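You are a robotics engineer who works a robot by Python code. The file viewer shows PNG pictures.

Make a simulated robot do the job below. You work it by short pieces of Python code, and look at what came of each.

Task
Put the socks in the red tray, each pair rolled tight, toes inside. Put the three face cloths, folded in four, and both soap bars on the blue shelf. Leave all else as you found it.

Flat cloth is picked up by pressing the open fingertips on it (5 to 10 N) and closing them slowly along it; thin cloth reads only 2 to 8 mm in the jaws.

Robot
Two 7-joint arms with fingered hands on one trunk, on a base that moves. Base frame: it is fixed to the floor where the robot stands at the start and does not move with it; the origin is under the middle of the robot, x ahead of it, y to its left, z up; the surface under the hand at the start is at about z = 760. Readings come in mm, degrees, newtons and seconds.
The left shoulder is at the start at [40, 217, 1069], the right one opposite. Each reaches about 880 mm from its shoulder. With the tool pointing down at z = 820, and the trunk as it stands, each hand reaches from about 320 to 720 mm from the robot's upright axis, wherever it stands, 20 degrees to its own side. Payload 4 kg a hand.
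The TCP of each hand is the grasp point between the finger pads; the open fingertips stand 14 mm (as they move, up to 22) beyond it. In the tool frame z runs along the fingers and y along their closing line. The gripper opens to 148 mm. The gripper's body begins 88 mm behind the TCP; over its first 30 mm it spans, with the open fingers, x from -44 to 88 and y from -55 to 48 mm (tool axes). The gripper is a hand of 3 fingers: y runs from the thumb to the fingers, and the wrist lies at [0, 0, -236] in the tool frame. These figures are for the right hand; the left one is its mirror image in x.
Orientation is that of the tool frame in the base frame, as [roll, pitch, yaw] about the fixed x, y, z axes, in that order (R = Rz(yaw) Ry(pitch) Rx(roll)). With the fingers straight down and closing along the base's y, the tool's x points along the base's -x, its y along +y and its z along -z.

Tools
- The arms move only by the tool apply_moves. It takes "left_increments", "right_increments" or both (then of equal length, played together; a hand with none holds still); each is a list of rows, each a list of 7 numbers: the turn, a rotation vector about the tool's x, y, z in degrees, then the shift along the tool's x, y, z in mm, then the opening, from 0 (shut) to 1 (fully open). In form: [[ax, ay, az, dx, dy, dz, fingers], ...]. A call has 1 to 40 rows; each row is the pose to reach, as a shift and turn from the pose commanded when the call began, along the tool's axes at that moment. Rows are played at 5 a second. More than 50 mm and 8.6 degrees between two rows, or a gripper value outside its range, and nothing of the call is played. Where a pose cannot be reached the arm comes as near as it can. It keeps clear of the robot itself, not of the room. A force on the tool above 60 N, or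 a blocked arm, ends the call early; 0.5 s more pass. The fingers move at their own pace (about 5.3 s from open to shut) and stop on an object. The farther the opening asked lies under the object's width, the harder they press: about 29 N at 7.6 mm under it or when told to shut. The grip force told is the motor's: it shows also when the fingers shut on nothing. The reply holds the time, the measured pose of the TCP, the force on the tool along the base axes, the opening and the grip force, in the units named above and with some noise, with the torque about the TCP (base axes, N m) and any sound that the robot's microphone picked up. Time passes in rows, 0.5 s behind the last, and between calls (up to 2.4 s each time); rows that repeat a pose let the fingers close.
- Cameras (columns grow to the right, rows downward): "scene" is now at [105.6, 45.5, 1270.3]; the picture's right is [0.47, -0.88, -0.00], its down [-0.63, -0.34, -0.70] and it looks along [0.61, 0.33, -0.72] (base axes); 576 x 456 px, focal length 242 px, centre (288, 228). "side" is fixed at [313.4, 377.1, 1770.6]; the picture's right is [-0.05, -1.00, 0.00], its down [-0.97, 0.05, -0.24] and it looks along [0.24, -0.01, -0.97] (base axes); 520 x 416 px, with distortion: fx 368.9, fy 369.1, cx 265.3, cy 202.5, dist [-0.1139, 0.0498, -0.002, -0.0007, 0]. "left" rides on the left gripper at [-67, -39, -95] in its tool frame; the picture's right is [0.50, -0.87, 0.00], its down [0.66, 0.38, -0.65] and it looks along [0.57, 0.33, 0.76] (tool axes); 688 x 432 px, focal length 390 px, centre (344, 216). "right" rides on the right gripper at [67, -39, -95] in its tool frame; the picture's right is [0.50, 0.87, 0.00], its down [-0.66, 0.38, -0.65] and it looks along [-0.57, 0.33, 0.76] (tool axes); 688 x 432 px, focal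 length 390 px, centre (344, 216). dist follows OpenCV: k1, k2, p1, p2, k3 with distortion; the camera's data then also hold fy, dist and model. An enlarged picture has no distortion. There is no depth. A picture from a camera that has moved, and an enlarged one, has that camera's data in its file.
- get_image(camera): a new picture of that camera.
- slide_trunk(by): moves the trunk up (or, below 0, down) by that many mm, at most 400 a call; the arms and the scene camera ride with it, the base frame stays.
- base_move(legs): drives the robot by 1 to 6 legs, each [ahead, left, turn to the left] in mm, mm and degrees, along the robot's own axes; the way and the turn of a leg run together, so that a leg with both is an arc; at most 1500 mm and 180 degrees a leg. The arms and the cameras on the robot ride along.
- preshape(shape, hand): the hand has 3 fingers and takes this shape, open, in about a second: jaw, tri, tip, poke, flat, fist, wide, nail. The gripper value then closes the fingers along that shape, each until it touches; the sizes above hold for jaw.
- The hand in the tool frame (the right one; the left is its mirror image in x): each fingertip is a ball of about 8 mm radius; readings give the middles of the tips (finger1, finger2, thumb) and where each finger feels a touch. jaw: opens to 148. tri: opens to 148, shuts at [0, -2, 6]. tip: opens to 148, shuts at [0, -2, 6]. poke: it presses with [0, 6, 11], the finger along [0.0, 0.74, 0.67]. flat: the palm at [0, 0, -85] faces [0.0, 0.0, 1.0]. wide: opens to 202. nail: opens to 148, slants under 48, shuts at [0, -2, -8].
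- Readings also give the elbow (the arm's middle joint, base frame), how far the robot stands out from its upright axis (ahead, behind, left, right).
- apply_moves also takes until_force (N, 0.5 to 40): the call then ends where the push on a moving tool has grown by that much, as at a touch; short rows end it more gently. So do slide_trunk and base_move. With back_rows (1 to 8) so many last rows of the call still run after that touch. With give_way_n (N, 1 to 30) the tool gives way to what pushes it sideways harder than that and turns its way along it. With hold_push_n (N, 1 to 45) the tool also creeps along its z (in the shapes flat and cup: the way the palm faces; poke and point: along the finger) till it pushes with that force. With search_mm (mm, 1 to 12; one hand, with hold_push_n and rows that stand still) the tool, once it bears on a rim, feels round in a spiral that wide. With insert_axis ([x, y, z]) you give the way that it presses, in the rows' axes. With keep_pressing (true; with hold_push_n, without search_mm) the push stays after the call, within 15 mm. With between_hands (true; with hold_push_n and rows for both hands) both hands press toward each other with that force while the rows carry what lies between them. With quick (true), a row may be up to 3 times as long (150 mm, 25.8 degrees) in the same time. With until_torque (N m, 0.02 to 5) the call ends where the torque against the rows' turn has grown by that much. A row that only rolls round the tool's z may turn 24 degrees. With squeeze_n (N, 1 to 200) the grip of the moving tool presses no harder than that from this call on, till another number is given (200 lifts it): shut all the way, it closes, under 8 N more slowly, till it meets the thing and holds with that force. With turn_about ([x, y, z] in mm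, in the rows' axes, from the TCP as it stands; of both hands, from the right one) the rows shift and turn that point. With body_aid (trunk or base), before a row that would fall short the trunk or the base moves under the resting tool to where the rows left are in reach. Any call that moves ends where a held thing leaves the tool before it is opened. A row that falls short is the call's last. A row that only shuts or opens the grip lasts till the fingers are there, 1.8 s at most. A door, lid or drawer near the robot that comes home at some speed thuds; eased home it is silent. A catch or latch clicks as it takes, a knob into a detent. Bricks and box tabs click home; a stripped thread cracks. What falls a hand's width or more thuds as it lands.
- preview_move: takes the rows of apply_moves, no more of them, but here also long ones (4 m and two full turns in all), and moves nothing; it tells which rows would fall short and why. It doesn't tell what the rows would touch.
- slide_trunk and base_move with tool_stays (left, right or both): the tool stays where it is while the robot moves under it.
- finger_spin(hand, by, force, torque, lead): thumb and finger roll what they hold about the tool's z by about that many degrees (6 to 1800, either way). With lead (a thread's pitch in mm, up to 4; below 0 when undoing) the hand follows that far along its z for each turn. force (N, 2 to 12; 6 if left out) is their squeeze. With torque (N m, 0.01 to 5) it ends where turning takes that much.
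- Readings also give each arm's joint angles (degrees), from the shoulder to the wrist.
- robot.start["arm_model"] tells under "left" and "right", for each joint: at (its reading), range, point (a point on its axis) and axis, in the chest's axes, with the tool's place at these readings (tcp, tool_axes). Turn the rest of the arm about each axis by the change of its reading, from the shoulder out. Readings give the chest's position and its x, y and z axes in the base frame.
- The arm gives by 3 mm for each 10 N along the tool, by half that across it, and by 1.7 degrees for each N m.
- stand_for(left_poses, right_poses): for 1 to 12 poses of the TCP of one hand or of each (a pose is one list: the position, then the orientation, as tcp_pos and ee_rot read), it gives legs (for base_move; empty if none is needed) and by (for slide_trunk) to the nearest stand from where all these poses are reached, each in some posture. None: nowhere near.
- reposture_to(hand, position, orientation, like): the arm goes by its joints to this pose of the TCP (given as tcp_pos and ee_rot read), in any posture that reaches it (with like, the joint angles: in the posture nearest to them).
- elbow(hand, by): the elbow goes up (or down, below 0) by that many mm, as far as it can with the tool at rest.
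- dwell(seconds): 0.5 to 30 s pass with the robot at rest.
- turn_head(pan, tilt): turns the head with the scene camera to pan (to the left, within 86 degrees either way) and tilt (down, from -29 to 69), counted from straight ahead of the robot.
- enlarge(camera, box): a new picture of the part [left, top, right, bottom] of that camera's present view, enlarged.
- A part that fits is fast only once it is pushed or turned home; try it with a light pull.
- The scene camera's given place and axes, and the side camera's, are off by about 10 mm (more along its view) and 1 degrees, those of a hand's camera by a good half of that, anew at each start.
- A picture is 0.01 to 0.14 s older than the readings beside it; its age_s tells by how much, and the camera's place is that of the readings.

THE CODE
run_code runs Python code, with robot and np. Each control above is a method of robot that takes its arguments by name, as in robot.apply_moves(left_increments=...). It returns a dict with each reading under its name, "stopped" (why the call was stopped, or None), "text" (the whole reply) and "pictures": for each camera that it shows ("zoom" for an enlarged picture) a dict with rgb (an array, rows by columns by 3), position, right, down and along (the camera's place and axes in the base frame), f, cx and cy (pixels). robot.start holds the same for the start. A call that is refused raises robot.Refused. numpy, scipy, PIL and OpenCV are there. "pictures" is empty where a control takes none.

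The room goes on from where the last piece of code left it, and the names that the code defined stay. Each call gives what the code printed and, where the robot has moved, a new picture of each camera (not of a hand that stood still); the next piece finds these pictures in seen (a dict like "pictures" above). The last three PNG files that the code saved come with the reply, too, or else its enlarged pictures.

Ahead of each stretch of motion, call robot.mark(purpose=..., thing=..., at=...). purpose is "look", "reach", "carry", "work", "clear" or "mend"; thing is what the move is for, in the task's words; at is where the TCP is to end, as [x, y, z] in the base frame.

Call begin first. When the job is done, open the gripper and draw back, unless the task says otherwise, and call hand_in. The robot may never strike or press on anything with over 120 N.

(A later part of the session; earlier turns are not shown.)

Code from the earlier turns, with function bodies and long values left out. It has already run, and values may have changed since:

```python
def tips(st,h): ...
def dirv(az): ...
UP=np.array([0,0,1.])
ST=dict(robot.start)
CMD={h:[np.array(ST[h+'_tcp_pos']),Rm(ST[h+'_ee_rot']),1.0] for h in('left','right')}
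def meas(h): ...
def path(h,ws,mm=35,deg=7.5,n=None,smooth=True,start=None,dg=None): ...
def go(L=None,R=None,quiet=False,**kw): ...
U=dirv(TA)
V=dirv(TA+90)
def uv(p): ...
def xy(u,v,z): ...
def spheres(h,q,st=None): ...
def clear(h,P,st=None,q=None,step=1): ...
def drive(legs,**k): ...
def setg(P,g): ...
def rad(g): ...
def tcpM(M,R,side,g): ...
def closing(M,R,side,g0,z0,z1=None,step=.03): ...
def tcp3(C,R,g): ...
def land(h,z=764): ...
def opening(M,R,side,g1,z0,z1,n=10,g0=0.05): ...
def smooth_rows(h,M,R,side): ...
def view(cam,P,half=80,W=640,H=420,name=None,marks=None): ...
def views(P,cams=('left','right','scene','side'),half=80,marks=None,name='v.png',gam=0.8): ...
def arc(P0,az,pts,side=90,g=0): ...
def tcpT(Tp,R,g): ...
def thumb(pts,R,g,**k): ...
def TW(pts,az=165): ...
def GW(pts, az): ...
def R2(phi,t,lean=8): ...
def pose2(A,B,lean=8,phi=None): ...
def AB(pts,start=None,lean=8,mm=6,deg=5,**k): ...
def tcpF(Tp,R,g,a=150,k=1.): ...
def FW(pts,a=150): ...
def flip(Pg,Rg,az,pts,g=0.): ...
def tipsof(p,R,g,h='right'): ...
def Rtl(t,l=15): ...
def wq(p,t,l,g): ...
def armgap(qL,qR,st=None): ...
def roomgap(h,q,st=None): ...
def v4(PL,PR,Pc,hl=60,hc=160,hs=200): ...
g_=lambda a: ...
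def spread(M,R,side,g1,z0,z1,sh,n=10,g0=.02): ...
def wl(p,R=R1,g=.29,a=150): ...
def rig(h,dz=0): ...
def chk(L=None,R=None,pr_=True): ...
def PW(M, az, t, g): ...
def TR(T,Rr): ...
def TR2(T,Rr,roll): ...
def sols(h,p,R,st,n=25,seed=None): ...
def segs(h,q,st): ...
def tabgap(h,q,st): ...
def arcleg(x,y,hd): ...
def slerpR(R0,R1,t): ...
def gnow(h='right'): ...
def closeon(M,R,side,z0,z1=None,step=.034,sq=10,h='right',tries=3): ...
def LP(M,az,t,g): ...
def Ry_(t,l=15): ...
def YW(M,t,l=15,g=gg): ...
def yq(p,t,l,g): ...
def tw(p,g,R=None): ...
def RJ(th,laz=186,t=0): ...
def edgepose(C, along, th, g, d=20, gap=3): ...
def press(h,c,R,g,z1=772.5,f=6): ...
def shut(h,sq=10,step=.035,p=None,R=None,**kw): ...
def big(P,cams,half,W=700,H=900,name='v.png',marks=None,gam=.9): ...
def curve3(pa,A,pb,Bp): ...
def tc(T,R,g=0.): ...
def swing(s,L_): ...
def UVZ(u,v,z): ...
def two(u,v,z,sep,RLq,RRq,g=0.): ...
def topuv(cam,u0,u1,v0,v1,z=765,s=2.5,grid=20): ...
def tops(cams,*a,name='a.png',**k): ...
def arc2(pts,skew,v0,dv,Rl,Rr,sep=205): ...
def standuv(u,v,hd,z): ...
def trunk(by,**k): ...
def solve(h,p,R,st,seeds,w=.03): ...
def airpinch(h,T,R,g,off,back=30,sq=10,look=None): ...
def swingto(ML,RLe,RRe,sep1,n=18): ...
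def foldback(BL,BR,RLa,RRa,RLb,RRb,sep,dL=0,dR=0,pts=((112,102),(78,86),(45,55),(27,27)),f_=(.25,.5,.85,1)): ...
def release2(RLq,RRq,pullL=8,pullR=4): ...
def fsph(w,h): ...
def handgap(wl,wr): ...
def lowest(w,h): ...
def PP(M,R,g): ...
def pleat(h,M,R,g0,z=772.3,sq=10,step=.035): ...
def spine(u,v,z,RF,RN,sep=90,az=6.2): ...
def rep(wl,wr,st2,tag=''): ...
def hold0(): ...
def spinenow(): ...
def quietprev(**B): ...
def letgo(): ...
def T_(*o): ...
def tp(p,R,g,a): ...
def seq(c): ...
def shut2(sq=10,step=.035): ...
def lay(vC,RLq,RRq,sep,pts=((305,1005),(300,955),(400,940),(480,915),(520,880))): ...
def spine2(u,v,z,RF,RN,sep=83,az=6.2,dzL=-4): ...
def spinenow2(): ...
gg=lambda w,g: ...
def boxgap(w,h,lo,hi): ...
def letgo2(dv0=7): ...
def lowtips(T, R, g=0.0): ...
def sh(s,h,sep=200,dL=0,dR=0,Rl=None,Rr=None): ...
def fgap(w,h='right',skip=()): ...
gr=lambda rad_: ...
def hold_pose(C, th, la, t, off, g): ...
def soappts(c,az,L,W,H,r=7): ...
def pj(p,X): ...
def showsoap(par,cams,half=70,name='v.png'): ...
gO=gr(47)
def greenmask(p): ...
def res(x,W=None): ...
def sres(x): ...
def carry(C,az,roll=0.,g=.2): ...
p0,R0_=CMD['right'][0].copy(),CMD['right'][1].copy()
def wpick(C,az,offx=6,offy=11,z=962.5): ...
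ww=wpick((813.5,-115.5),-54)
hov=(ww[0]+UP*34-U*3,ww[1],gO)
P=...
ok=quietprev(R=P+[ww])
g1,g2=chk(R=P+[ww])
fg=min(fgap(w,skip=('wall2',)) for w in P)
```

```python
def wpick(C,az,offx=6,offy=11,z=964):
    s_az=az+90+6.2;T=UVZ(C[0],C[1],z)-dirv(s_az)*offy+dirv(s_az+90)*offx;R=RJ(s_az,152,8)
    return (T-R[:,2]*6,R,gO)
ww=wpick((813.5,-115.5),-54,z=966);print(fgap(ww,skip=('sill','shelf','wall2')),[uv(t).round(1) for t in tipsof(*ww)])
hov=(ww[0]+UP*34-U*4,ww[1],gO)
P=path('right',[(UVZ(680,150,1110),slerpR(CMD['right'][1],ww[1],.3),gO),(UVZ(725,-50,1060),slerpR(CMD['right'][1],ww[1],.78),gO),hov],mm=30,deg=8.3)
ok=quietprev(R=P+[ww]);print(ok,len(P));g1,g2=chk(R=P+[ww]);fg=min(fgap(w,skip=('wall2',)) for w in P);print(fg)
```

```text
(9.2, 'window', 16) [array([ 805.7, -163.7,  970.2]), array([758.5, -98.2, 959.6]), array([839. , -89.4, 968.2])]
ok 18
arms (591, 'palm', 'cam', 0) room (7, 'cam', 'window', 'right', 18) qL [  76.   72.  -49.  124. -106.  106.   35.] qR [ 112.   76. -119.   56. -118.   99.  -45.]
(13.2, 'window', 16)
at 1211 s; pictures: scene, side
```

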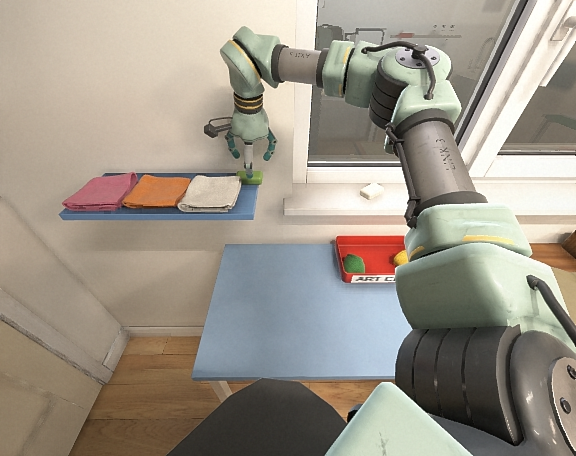

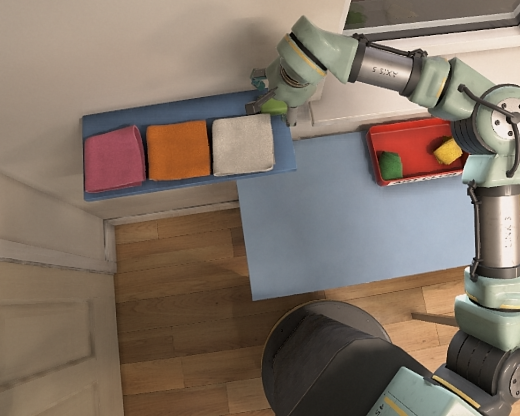

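```python
def wpick(C,az,offx=6,offy=11,z=965):
    s_az=az+90+6.2;T=UVZ(C[0],C[1],z)-dirv(s_az)*offy+dirv(s_az+90)*offx;R=RJ(s_az,152,6.5)
    return (T-R[:,2]*6,R,gO)
ww=wpick((813.5,-115.5),-54)
hov=(ww[0]+UP*34-U*5,ww[1],gO)
P=path('right',[(UVZ(680,150,1110),slerpR(CMD['right'][1],ww[1],.3),gO),(UVZ(725,-50,1060),slerpR(CMD['right'][1],ww[1],.78),gO),hov],mm=30,deg=8.3)
ok=quietprev(R=P+[ww]);fg=min(fgap(w,skip=('wall2',)) for w in P);print(ok,fg)
if ok=='ok' and fg[0]>8:
    robot.mark(purpose='reach',thing='white soap bar',at=[float(x) for x in ww[0]])
    r=go(R=P)
    showsoap([(813.5,-115.5,964),-54,75,45.5,25],('right','side','scene'),half=90,name='g.png')
    tops(('side',),690,810,220,420,z=1055,s=4,grid=10,name='a.png')
```

```text
ok (11.6, 'window', 16)
["right joints allow a turn about the tool's z of: [220.0, -120.0]"]
t 1215.8
right pos [804.3, -30.9, 1005.1] rot [-177.8, -6.1, -47.9] F [0.0, 0.9, -0.7] w 76.6 gF 0.1 q [117.2, 75.9, -118.0, 54.7, -123.3, 107.2, -50.8] err [ 0.8 -0.8  0.1] 0.0
   tips [[814.4, -76.8, 1002.7], [760.8, -17.5, 993.8], [839.3, 0.3, 1001.1]] {}
at 1216 s; pictures: scene, right, side, g.png, a.png
```

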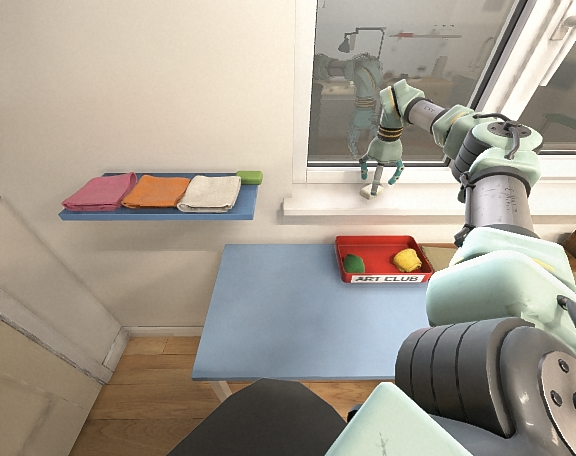

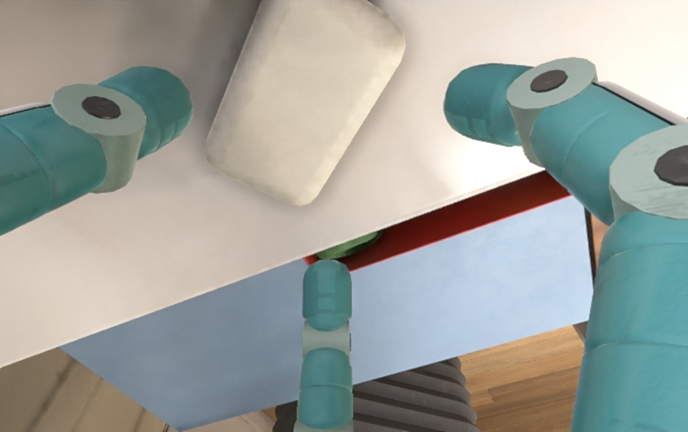

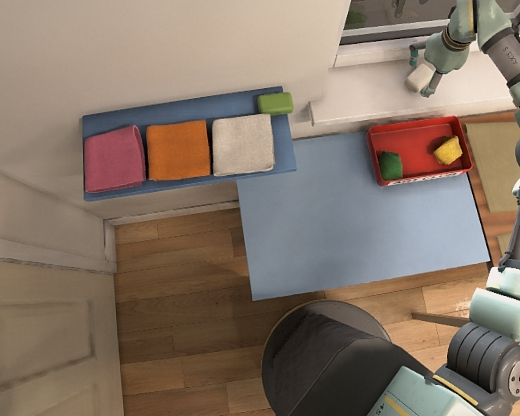

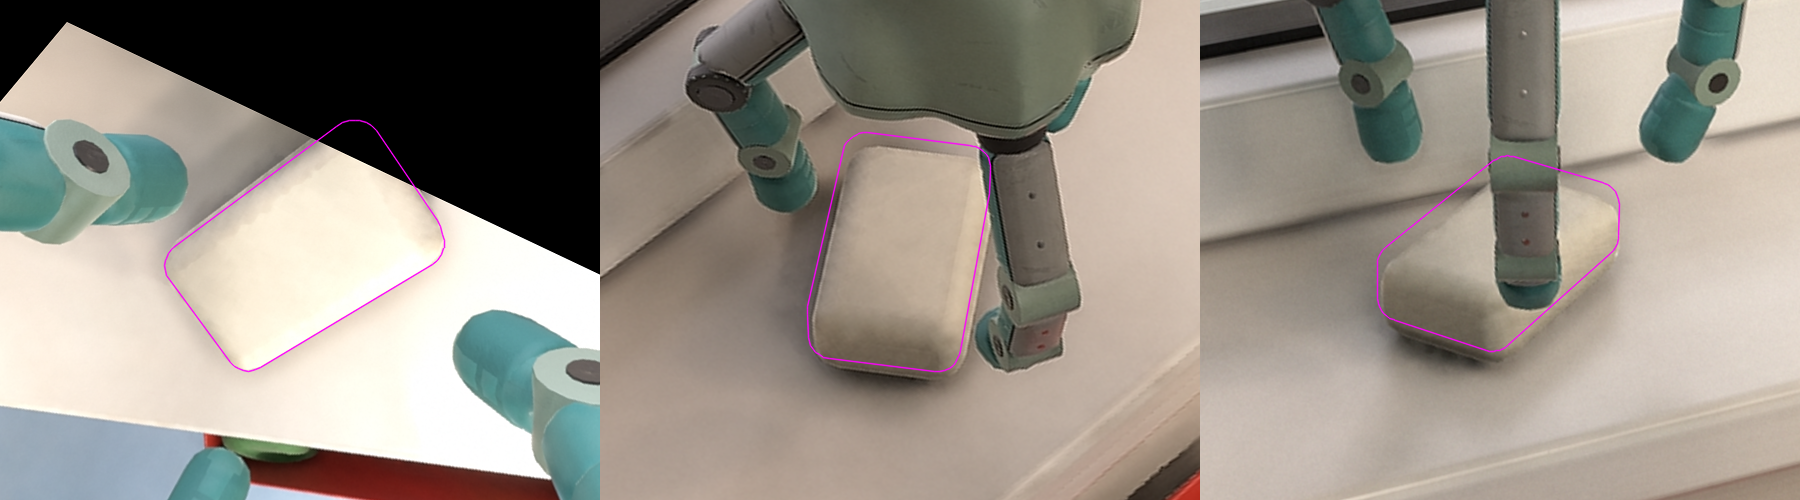

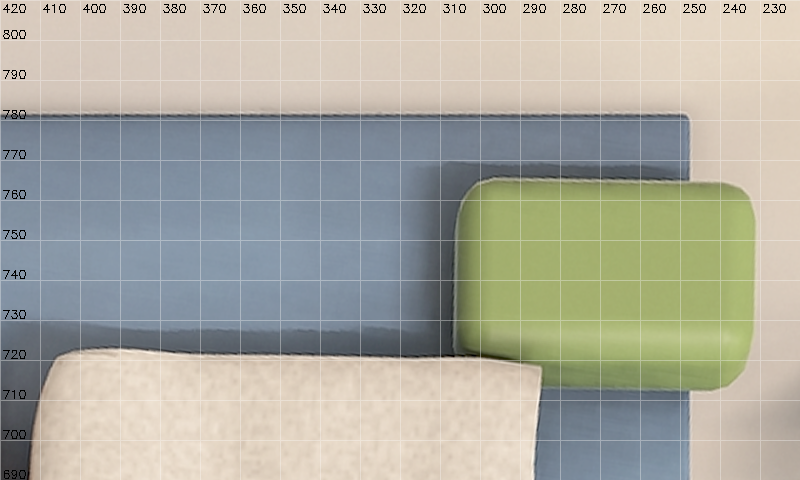

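```python
ww=wpick((813.5,-115),-54)
P=path('right',[(ww[0]+UP*18,ww[1],gO),ww],mm=8,smooth=False)
r=go(R=P,until_force=4)
if not r['stopped']:
    P=[[ww[0],ww[1],g_] for g_ in(gO-.035,gO-.07,gO-.105,gO-.14,gO-.175,gO-.21,.25,.2,.2,.2)]
    r=go(R=P,squeeze_n=10)
views(UVZ(813,-115,960),cams=('right','scene','side'),half=80)
```

```text
["right joints allow a turn about the tool's z of: [220.0, -120.0]"]
t 1217.6
right pos [808.0, -29.9, 972.1] rot [-177.8, -6.1, -48.0] F [0.6, 0.7, 0.4] w 76.6 gF 0.0 q [110.7, 75.8, -116.5, 53.9, -118.7, 100.9, -48.0] err [-0.4 -0.8  1.1] 0.1
   tips [[818.0, -75.8, 969.7], [764.5, -16.5, 960.8], [843.1, 1.2, 968.1]] {}
['left_mean force: [-0.36, 0.38, 0.86]', 'right_mean force: [0.32, 0.27, 1.45]', 'right_touch: [[23.9, 12.0, 3.3], [-24.7, 12.4, 3.7], [0.5, -35.0, 5.3]]', "right joints allow a turn about the tool's z of: [220.0, -120.0]"]
t 1220.2
right pos [808.2, -29.5, 972.3] rot [-177.7, -6.1, -48.0] F [0.1, -0.1, 2.6] w 57.1 gF 9.9 q [110.5, 75.7, -116.4, 53.7, -118.5, 100.7, -48.0] err [-0.2 -0.4  1.3] 0.1
   tips [[811.1, -59.8, 971.0], [778.4, -22.8, 965.2], [837.8, -3.6, 968.3]] {'right_touch': [[23.9, 12.0, 3.3], [-24.7, 12.4, 3.7], [0.5, -35.0, 5.3]]}
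at 1220 s; pictures: scene, right, side, v.png
```

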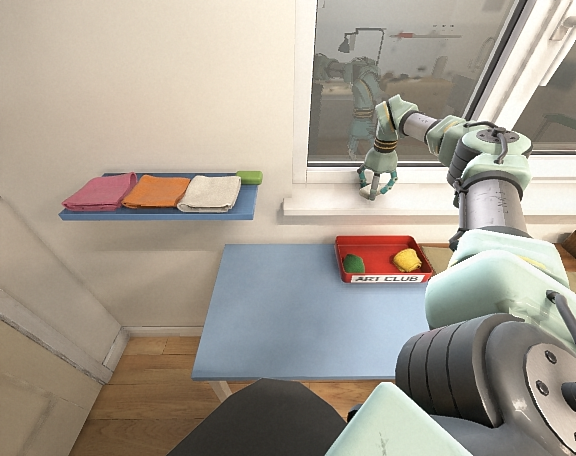

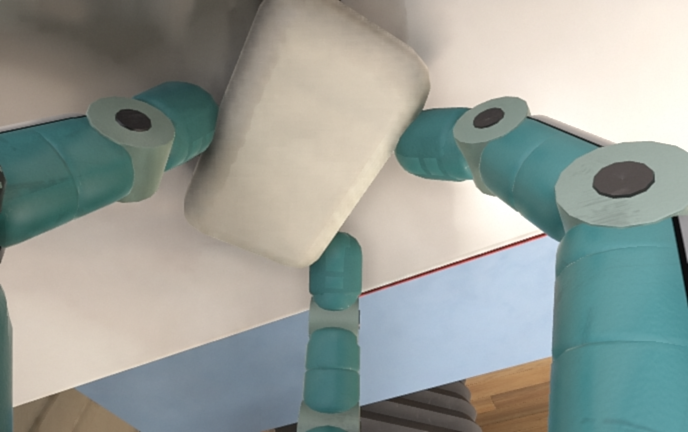

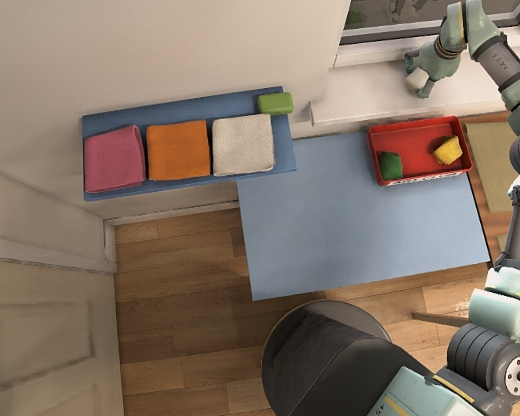

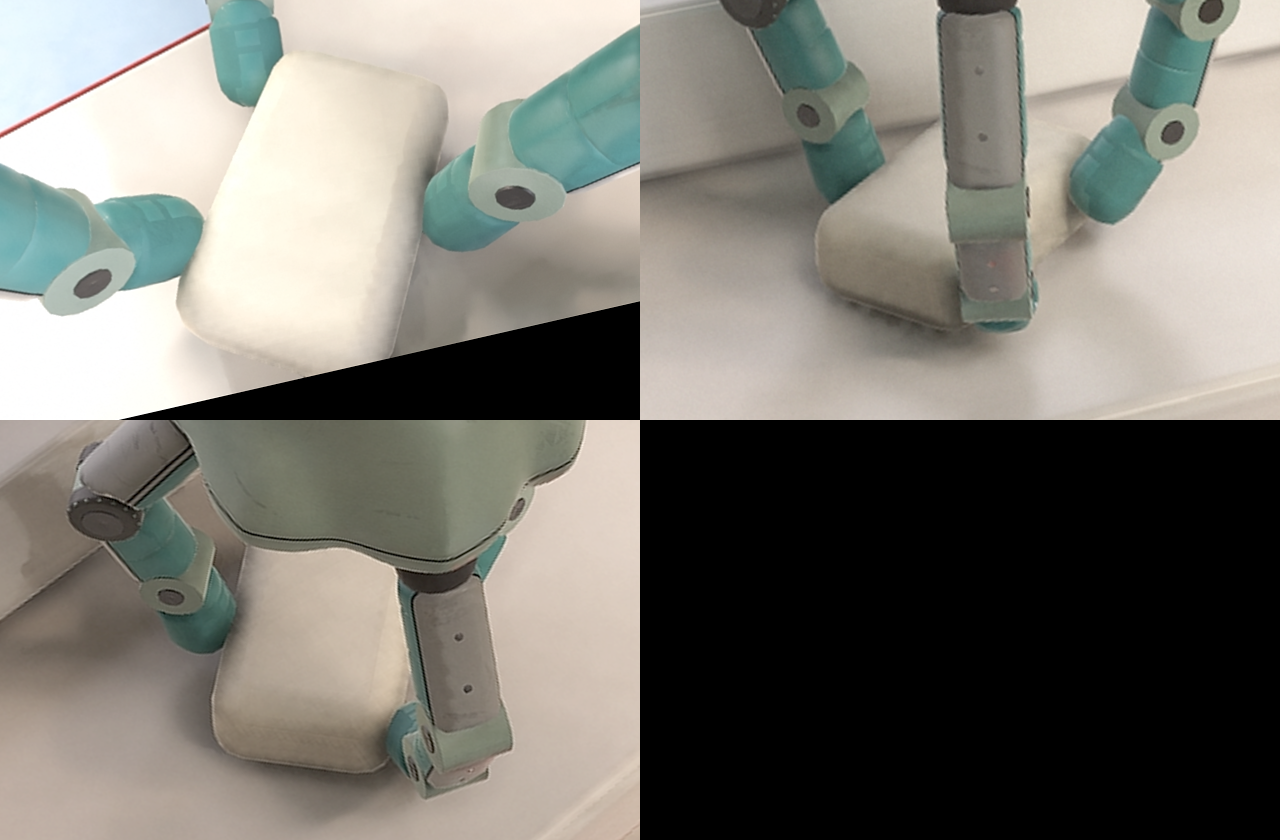

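```python
pP,RP=meas('right');cT=RP.T@(UVZ(813.5,-115,964)-pP);print(cT.round(1));cT[1]=-11.4;azs=-54
ws=[carry(pP+RP@cT+UP*22-U*6,azs),carry(UVZ(745,-95,1030),azs+25,2),carry(UVZ(690,-10,1070),azs+72,6),carry(UVZ(695,100,1080),azs+118,10),carry(UVZ(724,160,1066),83,12),carry(UVZ(731,184,1060),84,12)]
P=path('right',ws,mm=26,deg=8)
push=[carry(UVZ(733,194,1059.5),84,12),carry(UVZ(744,240,1060),84,15),carry(UVZ(747,279,1060.5),90,17)]
ok=quietprev(R=P+push);g1,g2=chk(R=P+push);print(len(P),ok)
gs_=[fgap(gg(w,.33),skip=('sill','wall2')) for w in P+push];print(gs_)
if ok=='ok' and min(gs_[:-3])[0]>7:
    robot.mark(purpose='carry',thing='white soap bar',at=[float(x) for x in push[-1][0]])
    r=go(R=P)
    views(UVZ(740,225,1055),cams=('right','scene','side'),half=100)
```

```text
[  5.5 -11.3   9.4]
arms (599, 'palm', 'cam', 22) room (12, 'wrist2', 'wall', 'right', 21) qL [  76.   72.  -49.  124. -106.  106.   35.] qR [ 111.   45. -110.   67. -114.   96. -147.]
20 ok
[(15.9, 'window', 16), (32.7, 'window', 16), (50.4, 'window', 16), (65.3, 'window', 16), (79.0, 'window', 16), (92.1, 'window', 16), (99, '', -1), (99, '', -1), (99, '', -1), (99, '', -1), (88.0, 'wall', 16), (79.4, 'wall', 16), (75.4, 'wall', 16), (76.7, 'wall', 16), (64.8, 'wall', 3), (46.3, 'wall', 3), (34.5, 'wall', 3), (28.3, 'wall', 3), (22.2, 'wall', 3), (16.1, 'wall', 3), (14.1, 'wall', 3), (6.3, 'wall', 3), (5.4, 'wall', 6)]
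['right_touch: [[24.1, 12.1, 4.2], [-23.1, 11.7, 4.1], [-0.7, -33.8, 5.9]]', "right joints allow a turn about the tool's z of: [340.0, -20.0]"]
t 1225.5
right pos [716.4, 254.9, 1070.6] rot [170.2, -7.1, 91.3] F [0.1, 0.0, -1.4] w 56.5 gF 9.7 q [120.2, 58.6, -116.4, 79.0, -111.1, 98.6, -145.2] err [-0.3 -0.3  0.2] 0.2
   tips [[733.8, 279.1, 1072.0], [733.8, 232.9, 1066.6], [677.6, 255.9, 1058.3]] {'right_touch': [[24.1, 12.1, 4.2], [-23.1, 11.7, 4.1], [-0.7, -33.8, 5.9]]}
at 1226 s; pictures: scene, right, side, v.png
```

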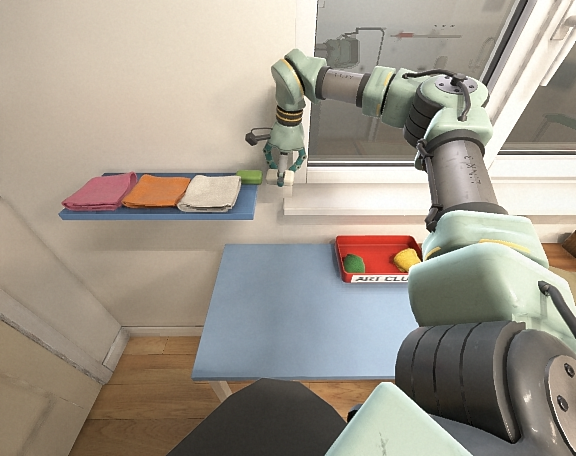

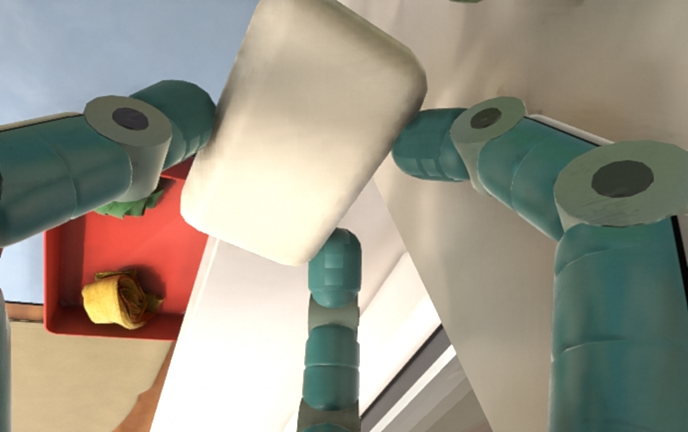

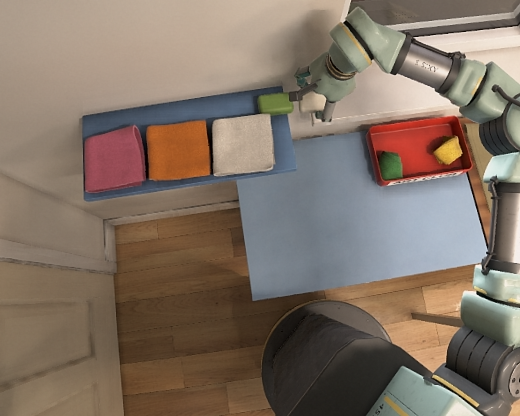

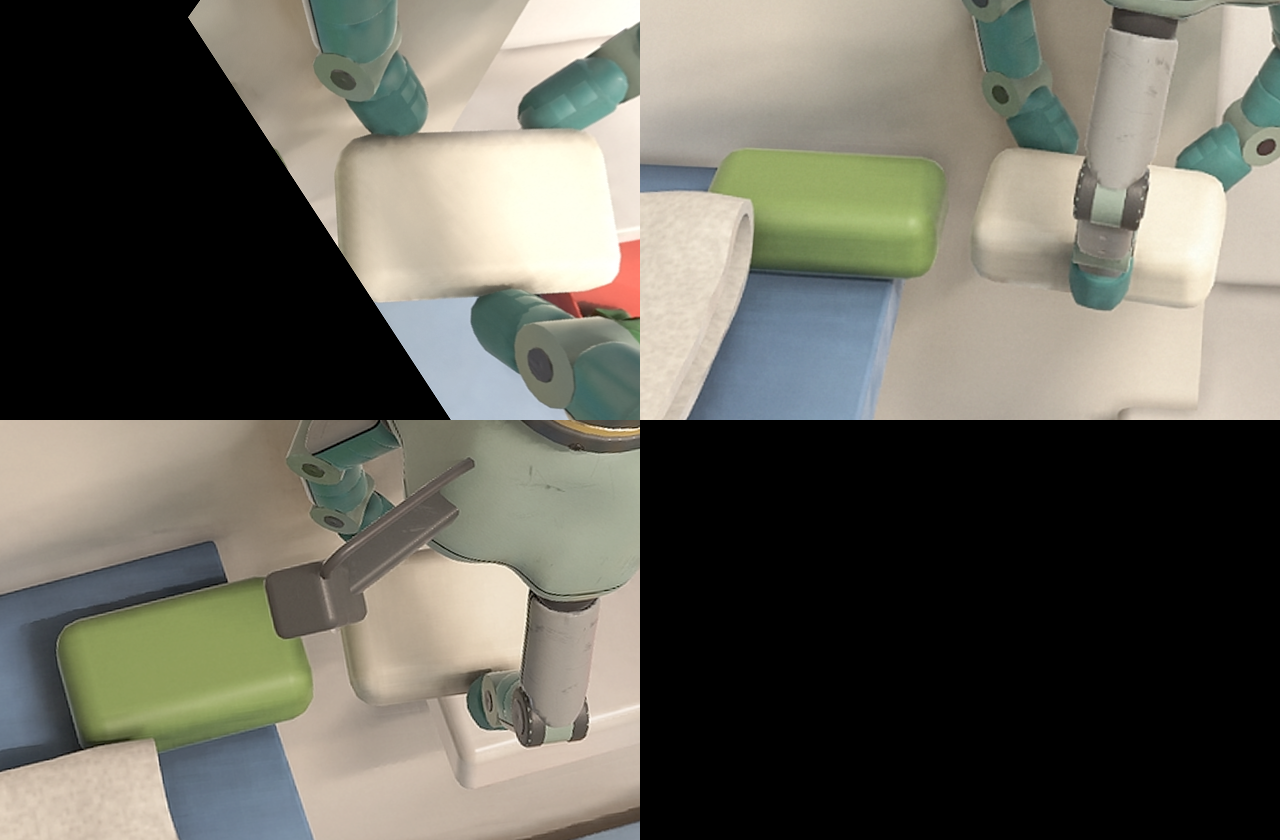

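```python
P=path('right',[carry(UVZ(733,194,1059.5),84,13),carry(UVZ(743,236,1060),84,16)],mm=6,smooth=False)
print(chk(R=P))
r=go(R=P,until_force=5);CMD['right'][2]=.2
views(UVZ(745,285,1055),cams=('scene','side'),half=100)
```

```text
arms (622, 'palm', 'cam', 8) room (15, 'wrist2', 'wall', 'right', 3) qL [  77.   72.  -49.  124. -106.  107.   35.] qR [ 116.   51. -114.   75. -112.   94. -140.]
(622, 15)
['right_touch: [[23.8, 11.2, 3.9], [-22.9, 11.1, 3.6], [0.7, -35.4, 6.1]]', "right joints allow a turn about the tool's z of: [330.0, -30.0]"]
t 1228.1
right pos [721.7, 307.5, 1071.0] rot [166.4, -7.2, 91.8] F [0.4, -0.6, -1.0] w 56.3 gF 10.9 q [116.8, 51.9, -114.6, 75.5, -112.1, 94.8, -140.2] err [-0.5 -0.6 -0. ] 0.4
   tips [[738.9, 331.7, 1073.6], [739.9, 284.1, 1068.3], [683.8, 308.5, 1056.1]] {'right_touch': [[23.8, 11.2, 3.9], [-22.9, 11.1, 3.6], [0.7, -35.4, 6.1]]}
at 1228 s; pictures: scene, right, side, v.png
```

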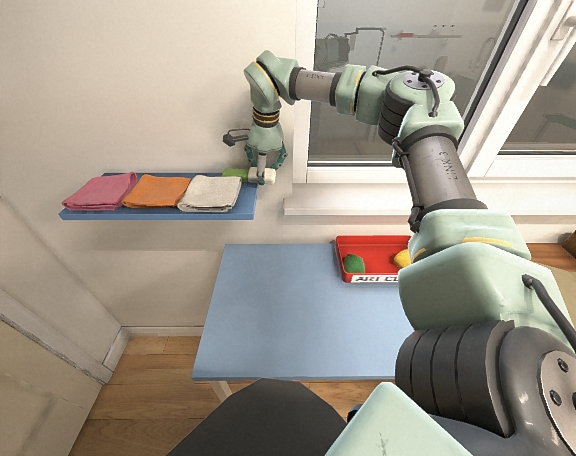

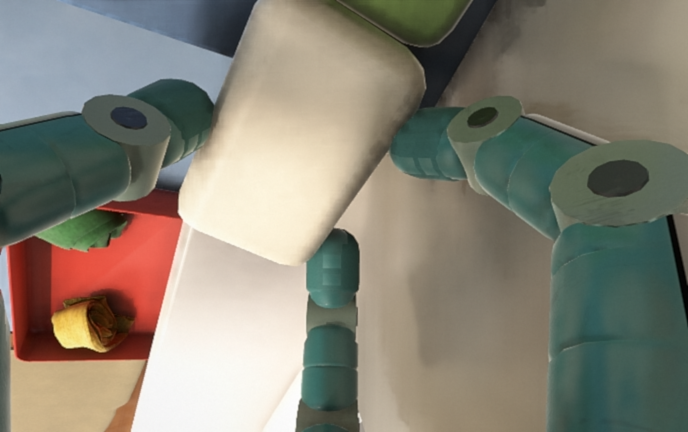

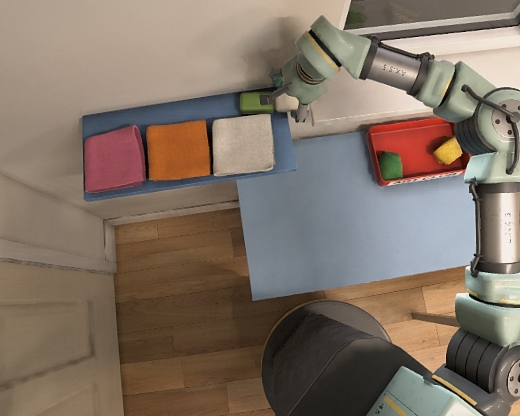

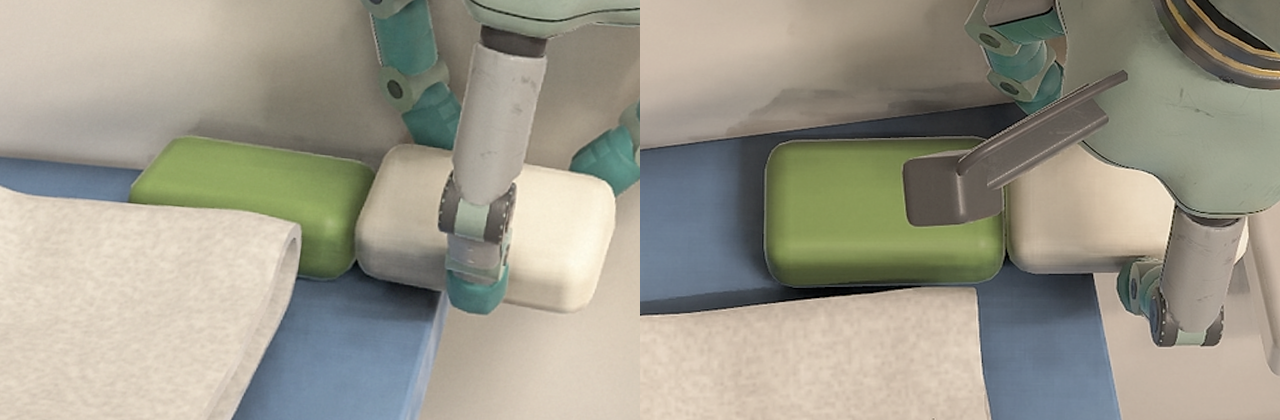

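```python
P=path('right',[carry(UVZ(747,258,1060),87,17),carry(UVZ(748,279.5,1059.5),90,17)],mm=6,smooth=False)
print(chk(R=P),[fgap(gg(w,.33),skip=('sill','wall2'))[0] for w in P])
r=go(R=P,until_force=5,quiet=True);CMD['right'][2]=.2
if not r['stopped']:
    P=path('right',[carry(UVZ(748,279.5,1053),90,17)],mm=3.5)
    r=go(R=P,until_force=3);CMD['right'][2]=.2
print([uv(t).round(1) for t in tips(ST,'right')])
views(UVZ(745,290,1055),cams=('scene','side'),half=100)
```

```text
arms (601, 'palm', 'cam', 7) room (12, 'wrist2', 'wall', 'right', 7) qL [  77.   72.  -49.  124. -106.  107.   35.] qR [ 113.   44. -114.   67. -110.   93. -146.]
(601, 12) [7.5, 7.0, 6.5, 6.1, 6.2, 6.1, 5.3, 4.4]
['right_touch: [[23.2, 12.1, 4.6], [-23.9, 10.9, 3.6], [-0.1, -35.0, 5.7]]', "right joints allow a turn about the tool's z of: [340.0, -20.0]", "stopped in row 2 (right hand): the force on the tool changed by as much as was asked; the commanded pose now lies on the row's line, as far along as the tool got"]
STOPPED stopped in row 2 (right hand): the force on the tool changed by as much as was asked; the commanded pose now lies on the row's line, as far along as the tool got off: []
t 1231.7
right pos [721.8, 353.1, 1071.0] rot [165.3, -5.6, 97.9] F [0.5, -0.4, 0.1] w 56.5 gF 10.1 q [114.2, 45.0, -113.9, 68.4, -110.4, 93.6, -145.9] err [ 0.1 -0.1  0. ] 0.0
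   tips [[736.4, 379.0, 1073.3], [742.3, 331.7, 1069.3], [684.4, 349.8, 1055.4]] {'right_touch': [[23.2, 12.1, 4.6], [-23.9, 10.9, 3.6], [-0.1, -35.0, 5.7]]}
[array([ 773. ,  297.3, 1073.3]), array([ 773.8,  249.6, 1069.3]), array([ 718.1,  273.8, 1055.4])]
at 1232 s; pictures: scene, right, side, v.png
```

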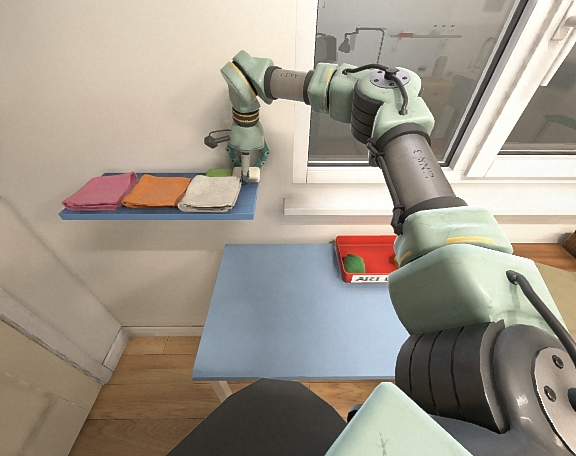

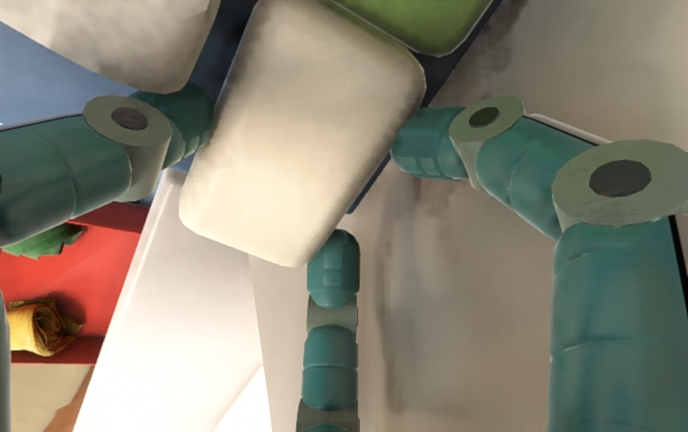

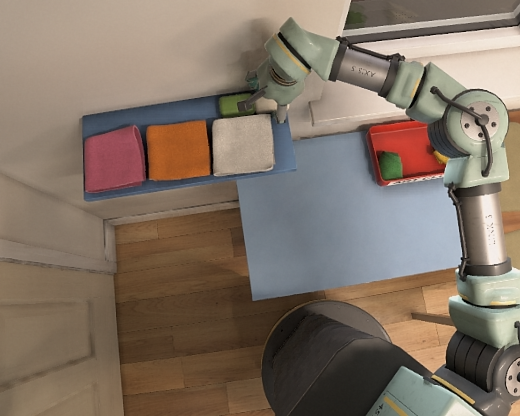

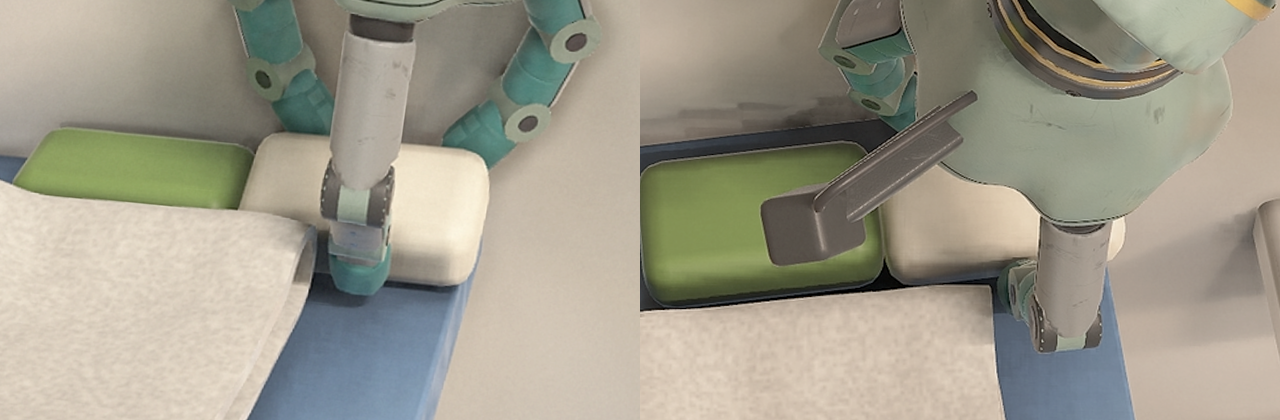

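```python
p0,R0_=CMD['right'][0].copy(),CMD['right'][1].copy()
P=[[p0,R0_,.39],[p0-U*.5,R0_,.42],[p0-U*1.5,R0_,.45],[p0-U*3,R0_,.48],[p0-U*3,R0_,.48]]
P+=path('right',[(p0-U*4.5+UP*20-V*2,R0_,.48),(p0-U*30+UP*45-V*15,R0_,.5),(UVZ(640,150,1140),RJ(170,220,18),.5),(UVZ(580,60,1130),RJ(150,230,20),.5)],mm=18,start=P[-1])
ok=quietprev(R=P);print(ok,chk(R=P))
if ok=='ok':
    robot.mark(purpose='clear',thing='white soap bar',at=[float(x) for x in P[-1][0]])
    r=go(R=P)
    tops(('side',),570,810,210,720,z=1048,s=3,grid=20,name='a.png')
    big(UVZ(690,420,1050),('scene',),260,W=1500,H=700,name='b.png')
```

```text
arms (580, 'palm', 'cam', 8) room (13, 'wrist2', 'wall', 'right', 0) qL [  77.   72.  -49.  124. -106.  107.   35.] qR [ 145.   88. -111.  122. -125.  126. -111.]
ok (580, 13)
["right joints allow a turn about the tool's z of: [280.0, -60.0]"]
t 1237.1
right pos [570.7, 121.6, 1128.6] rot [176.2, -19.8, 60.6] F [0.6, 0.7, -0.2] w 73.1 gF 0.1 q [143.9, 88.2, -109.4, 122.1, -125.8, 126.3, -111.7] err [ 0.6 -0.7 -1.4] 0.2
   tips [[608.6, 142.5, 1137.0], [572.6, 79.8, 1111.1], [533.4, 145.9, 1120.5]] {}
at 1237 s; pictures: scene, right, side, a.png, b.png
```

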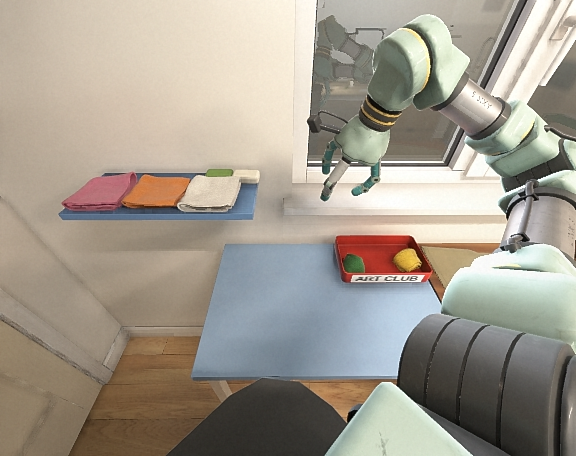

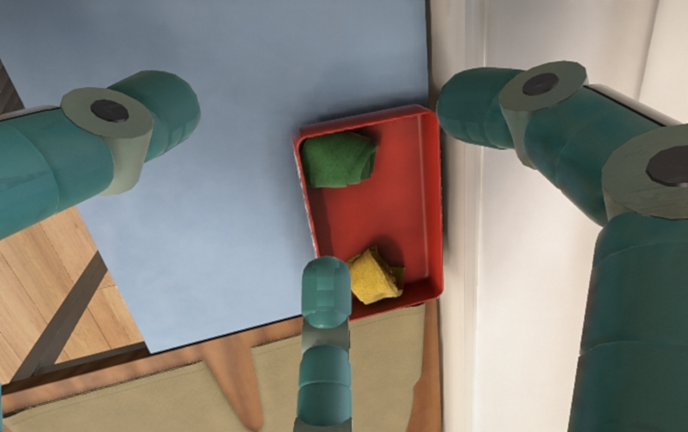

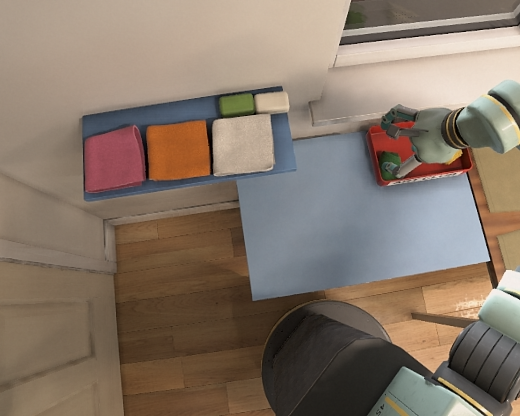

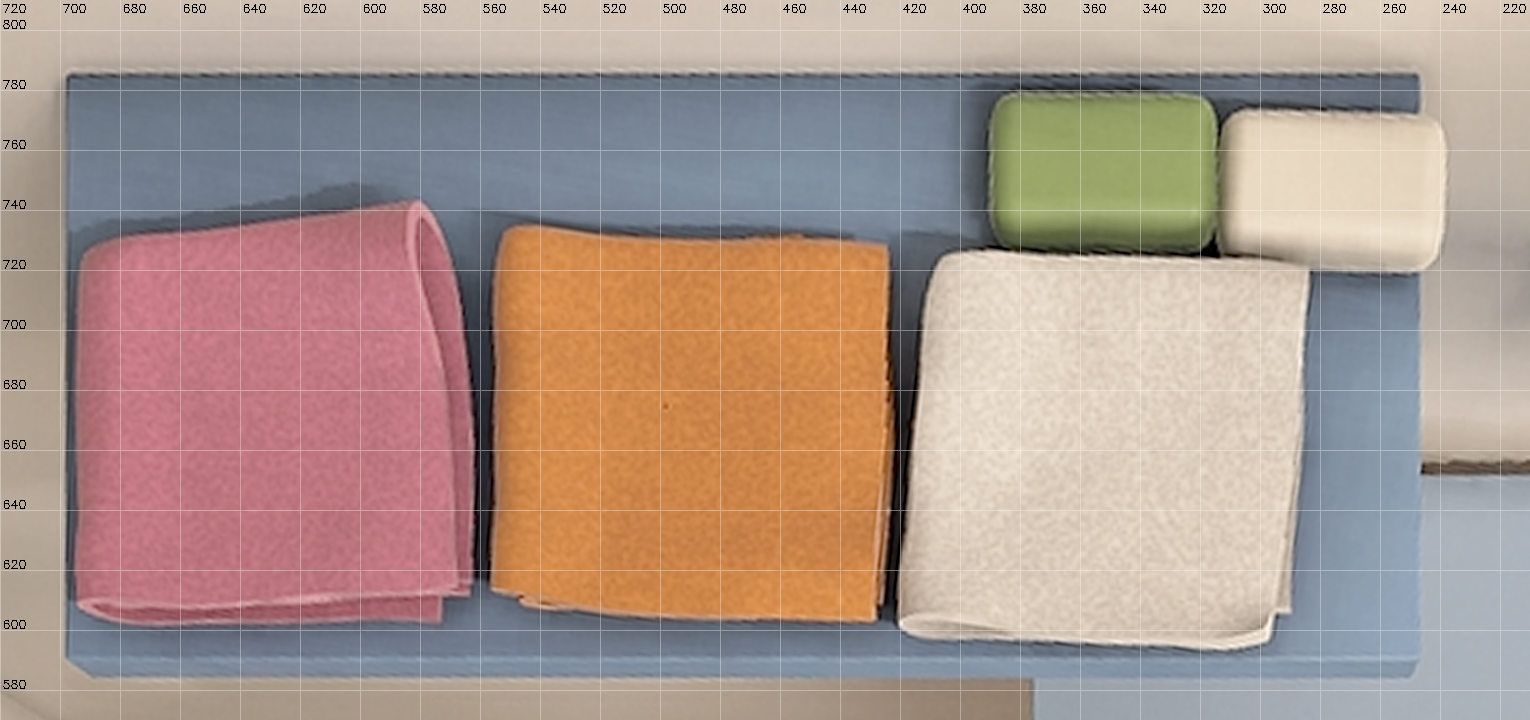

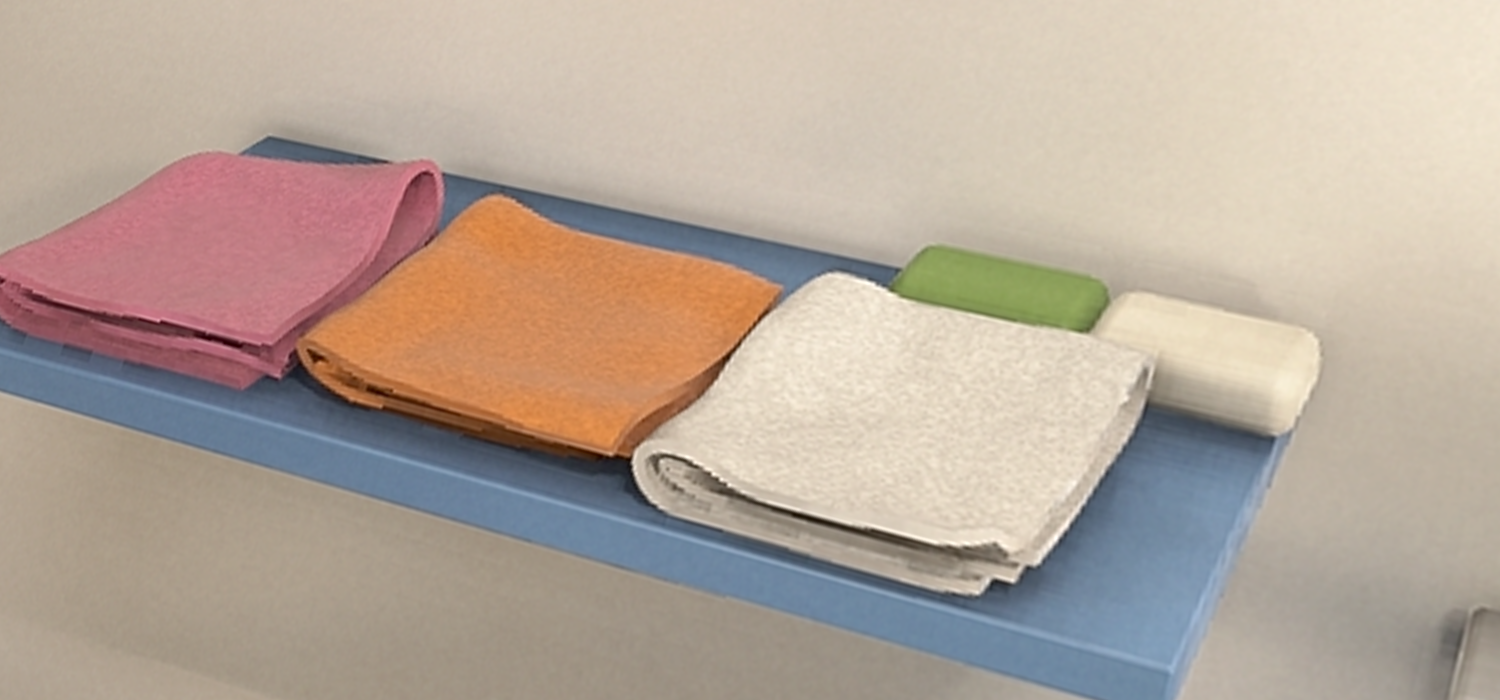

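```python
Rn=RJ(156,233,34)
def nud(u,v,z,g=0.): return (UVZ(u,v,z)-Rn[:,2]*5,Rn,g)
ws=[(UVZ(660,120,1105),slerpR(CMD['right'][1],Rn,.6),.2),nud(735,195,1062,.02),nud(748,215,1054.5,0.)]
P=path('right',ws,mm=20,dg=.036);P2=path('right',[nud(750,244,1054.5,0.)],mm=5,start=P[-1])
print([uv(t).round(1) for t in tipsof(*P2[-1])])
print(len(P),quietprev(R=P+P2),chk(R=P+P2),[fgap(w,skip=('sill','wall2')) for w in P[-4:]+P2[-2:]])
print(min(boxgap(w,'right',(590,284,1036),(724,425,1072)) for w in P+P2))
```

```text
[array([ 756.4,  247.4, 1057.9]), array([ 751. ,  237.1, 1050.4]), array([ 743.7,  248.7, 1052.7])]
arms (633, 'palm', 'cam', 0) room (36, 'palm', 'wall', 'right', 19) qL [  77.   72.  -49.  124. -106.  107.   35.] qR [ 114.   64. -112.   92. -112.   68.  -96.]
15 ok (633, 36) [(48.1, 'wall', 3), (36.7, 'wall', 3), (25.6, 'wall', 3), (15.5, 'wall', 3), (6.2, 'shelf', 10), (5.7, 'shelf', 5)]
19.0
at 1237 s; pictures: scene, side
```

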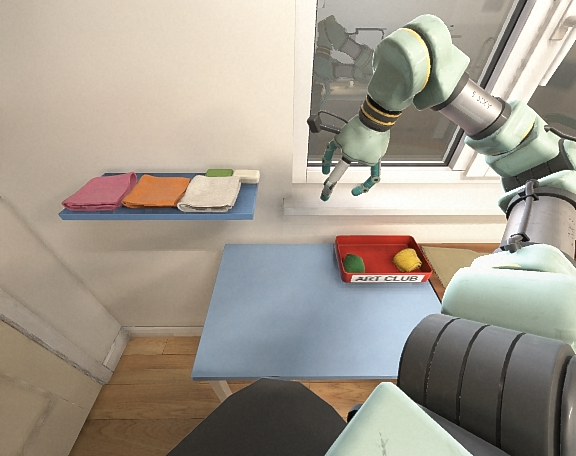

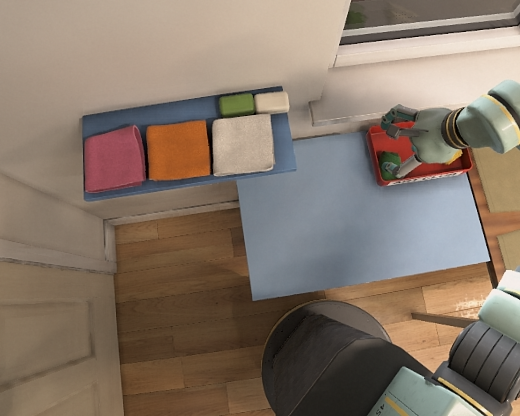

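```python
ws=[(UVZ(660,120,1105),slerpR(CMD['right'][1],Rn,.6),.2),nud(735,195,1063,.02),nud(748,217,1055.5,0.)]
P=path('right',ws,mm=20,dg=.036)
robot.mark(purpose='reach',thing='white soap bar',at=[float(x) for x in P[-1][0]])
r=go(R=P,quiet=True,squeeze_n=10)
if not r['stopped']:
    P2=path('right',[nud(750,244,1055.5,0.)],mm=5)
    robot.mark(purpose='work',thing='white soap bar',at=[float(x) for x in P2[-1][0]])
    r=go(R=P2,until_force=6)
    views(UVZ(745,300,1055),cams=('scene','side'),half=110)
```

```text
["right joints allow a turn about the tool's z of: [280.0, -80.0]"]
t 1242.4
right pos [717.6, 321.2, 1059.4] rot [171.5, -33.1, 68.4] F [0.6, -0.5, -1.2] w 0.0 gF 2.6 q [117.6, 64.0, -116.4, 93.0, -110.6, 66.5, -95.3] err [ 0.  -0.1 -0.2] 0.2
   tips [[726.9, 328.4, 1058.0], [722.0, 317.5, 1051.2], [714.7, 326.0, 1053.0]] {}
at 1242 s; pictures: scene, right, side, v.png
```

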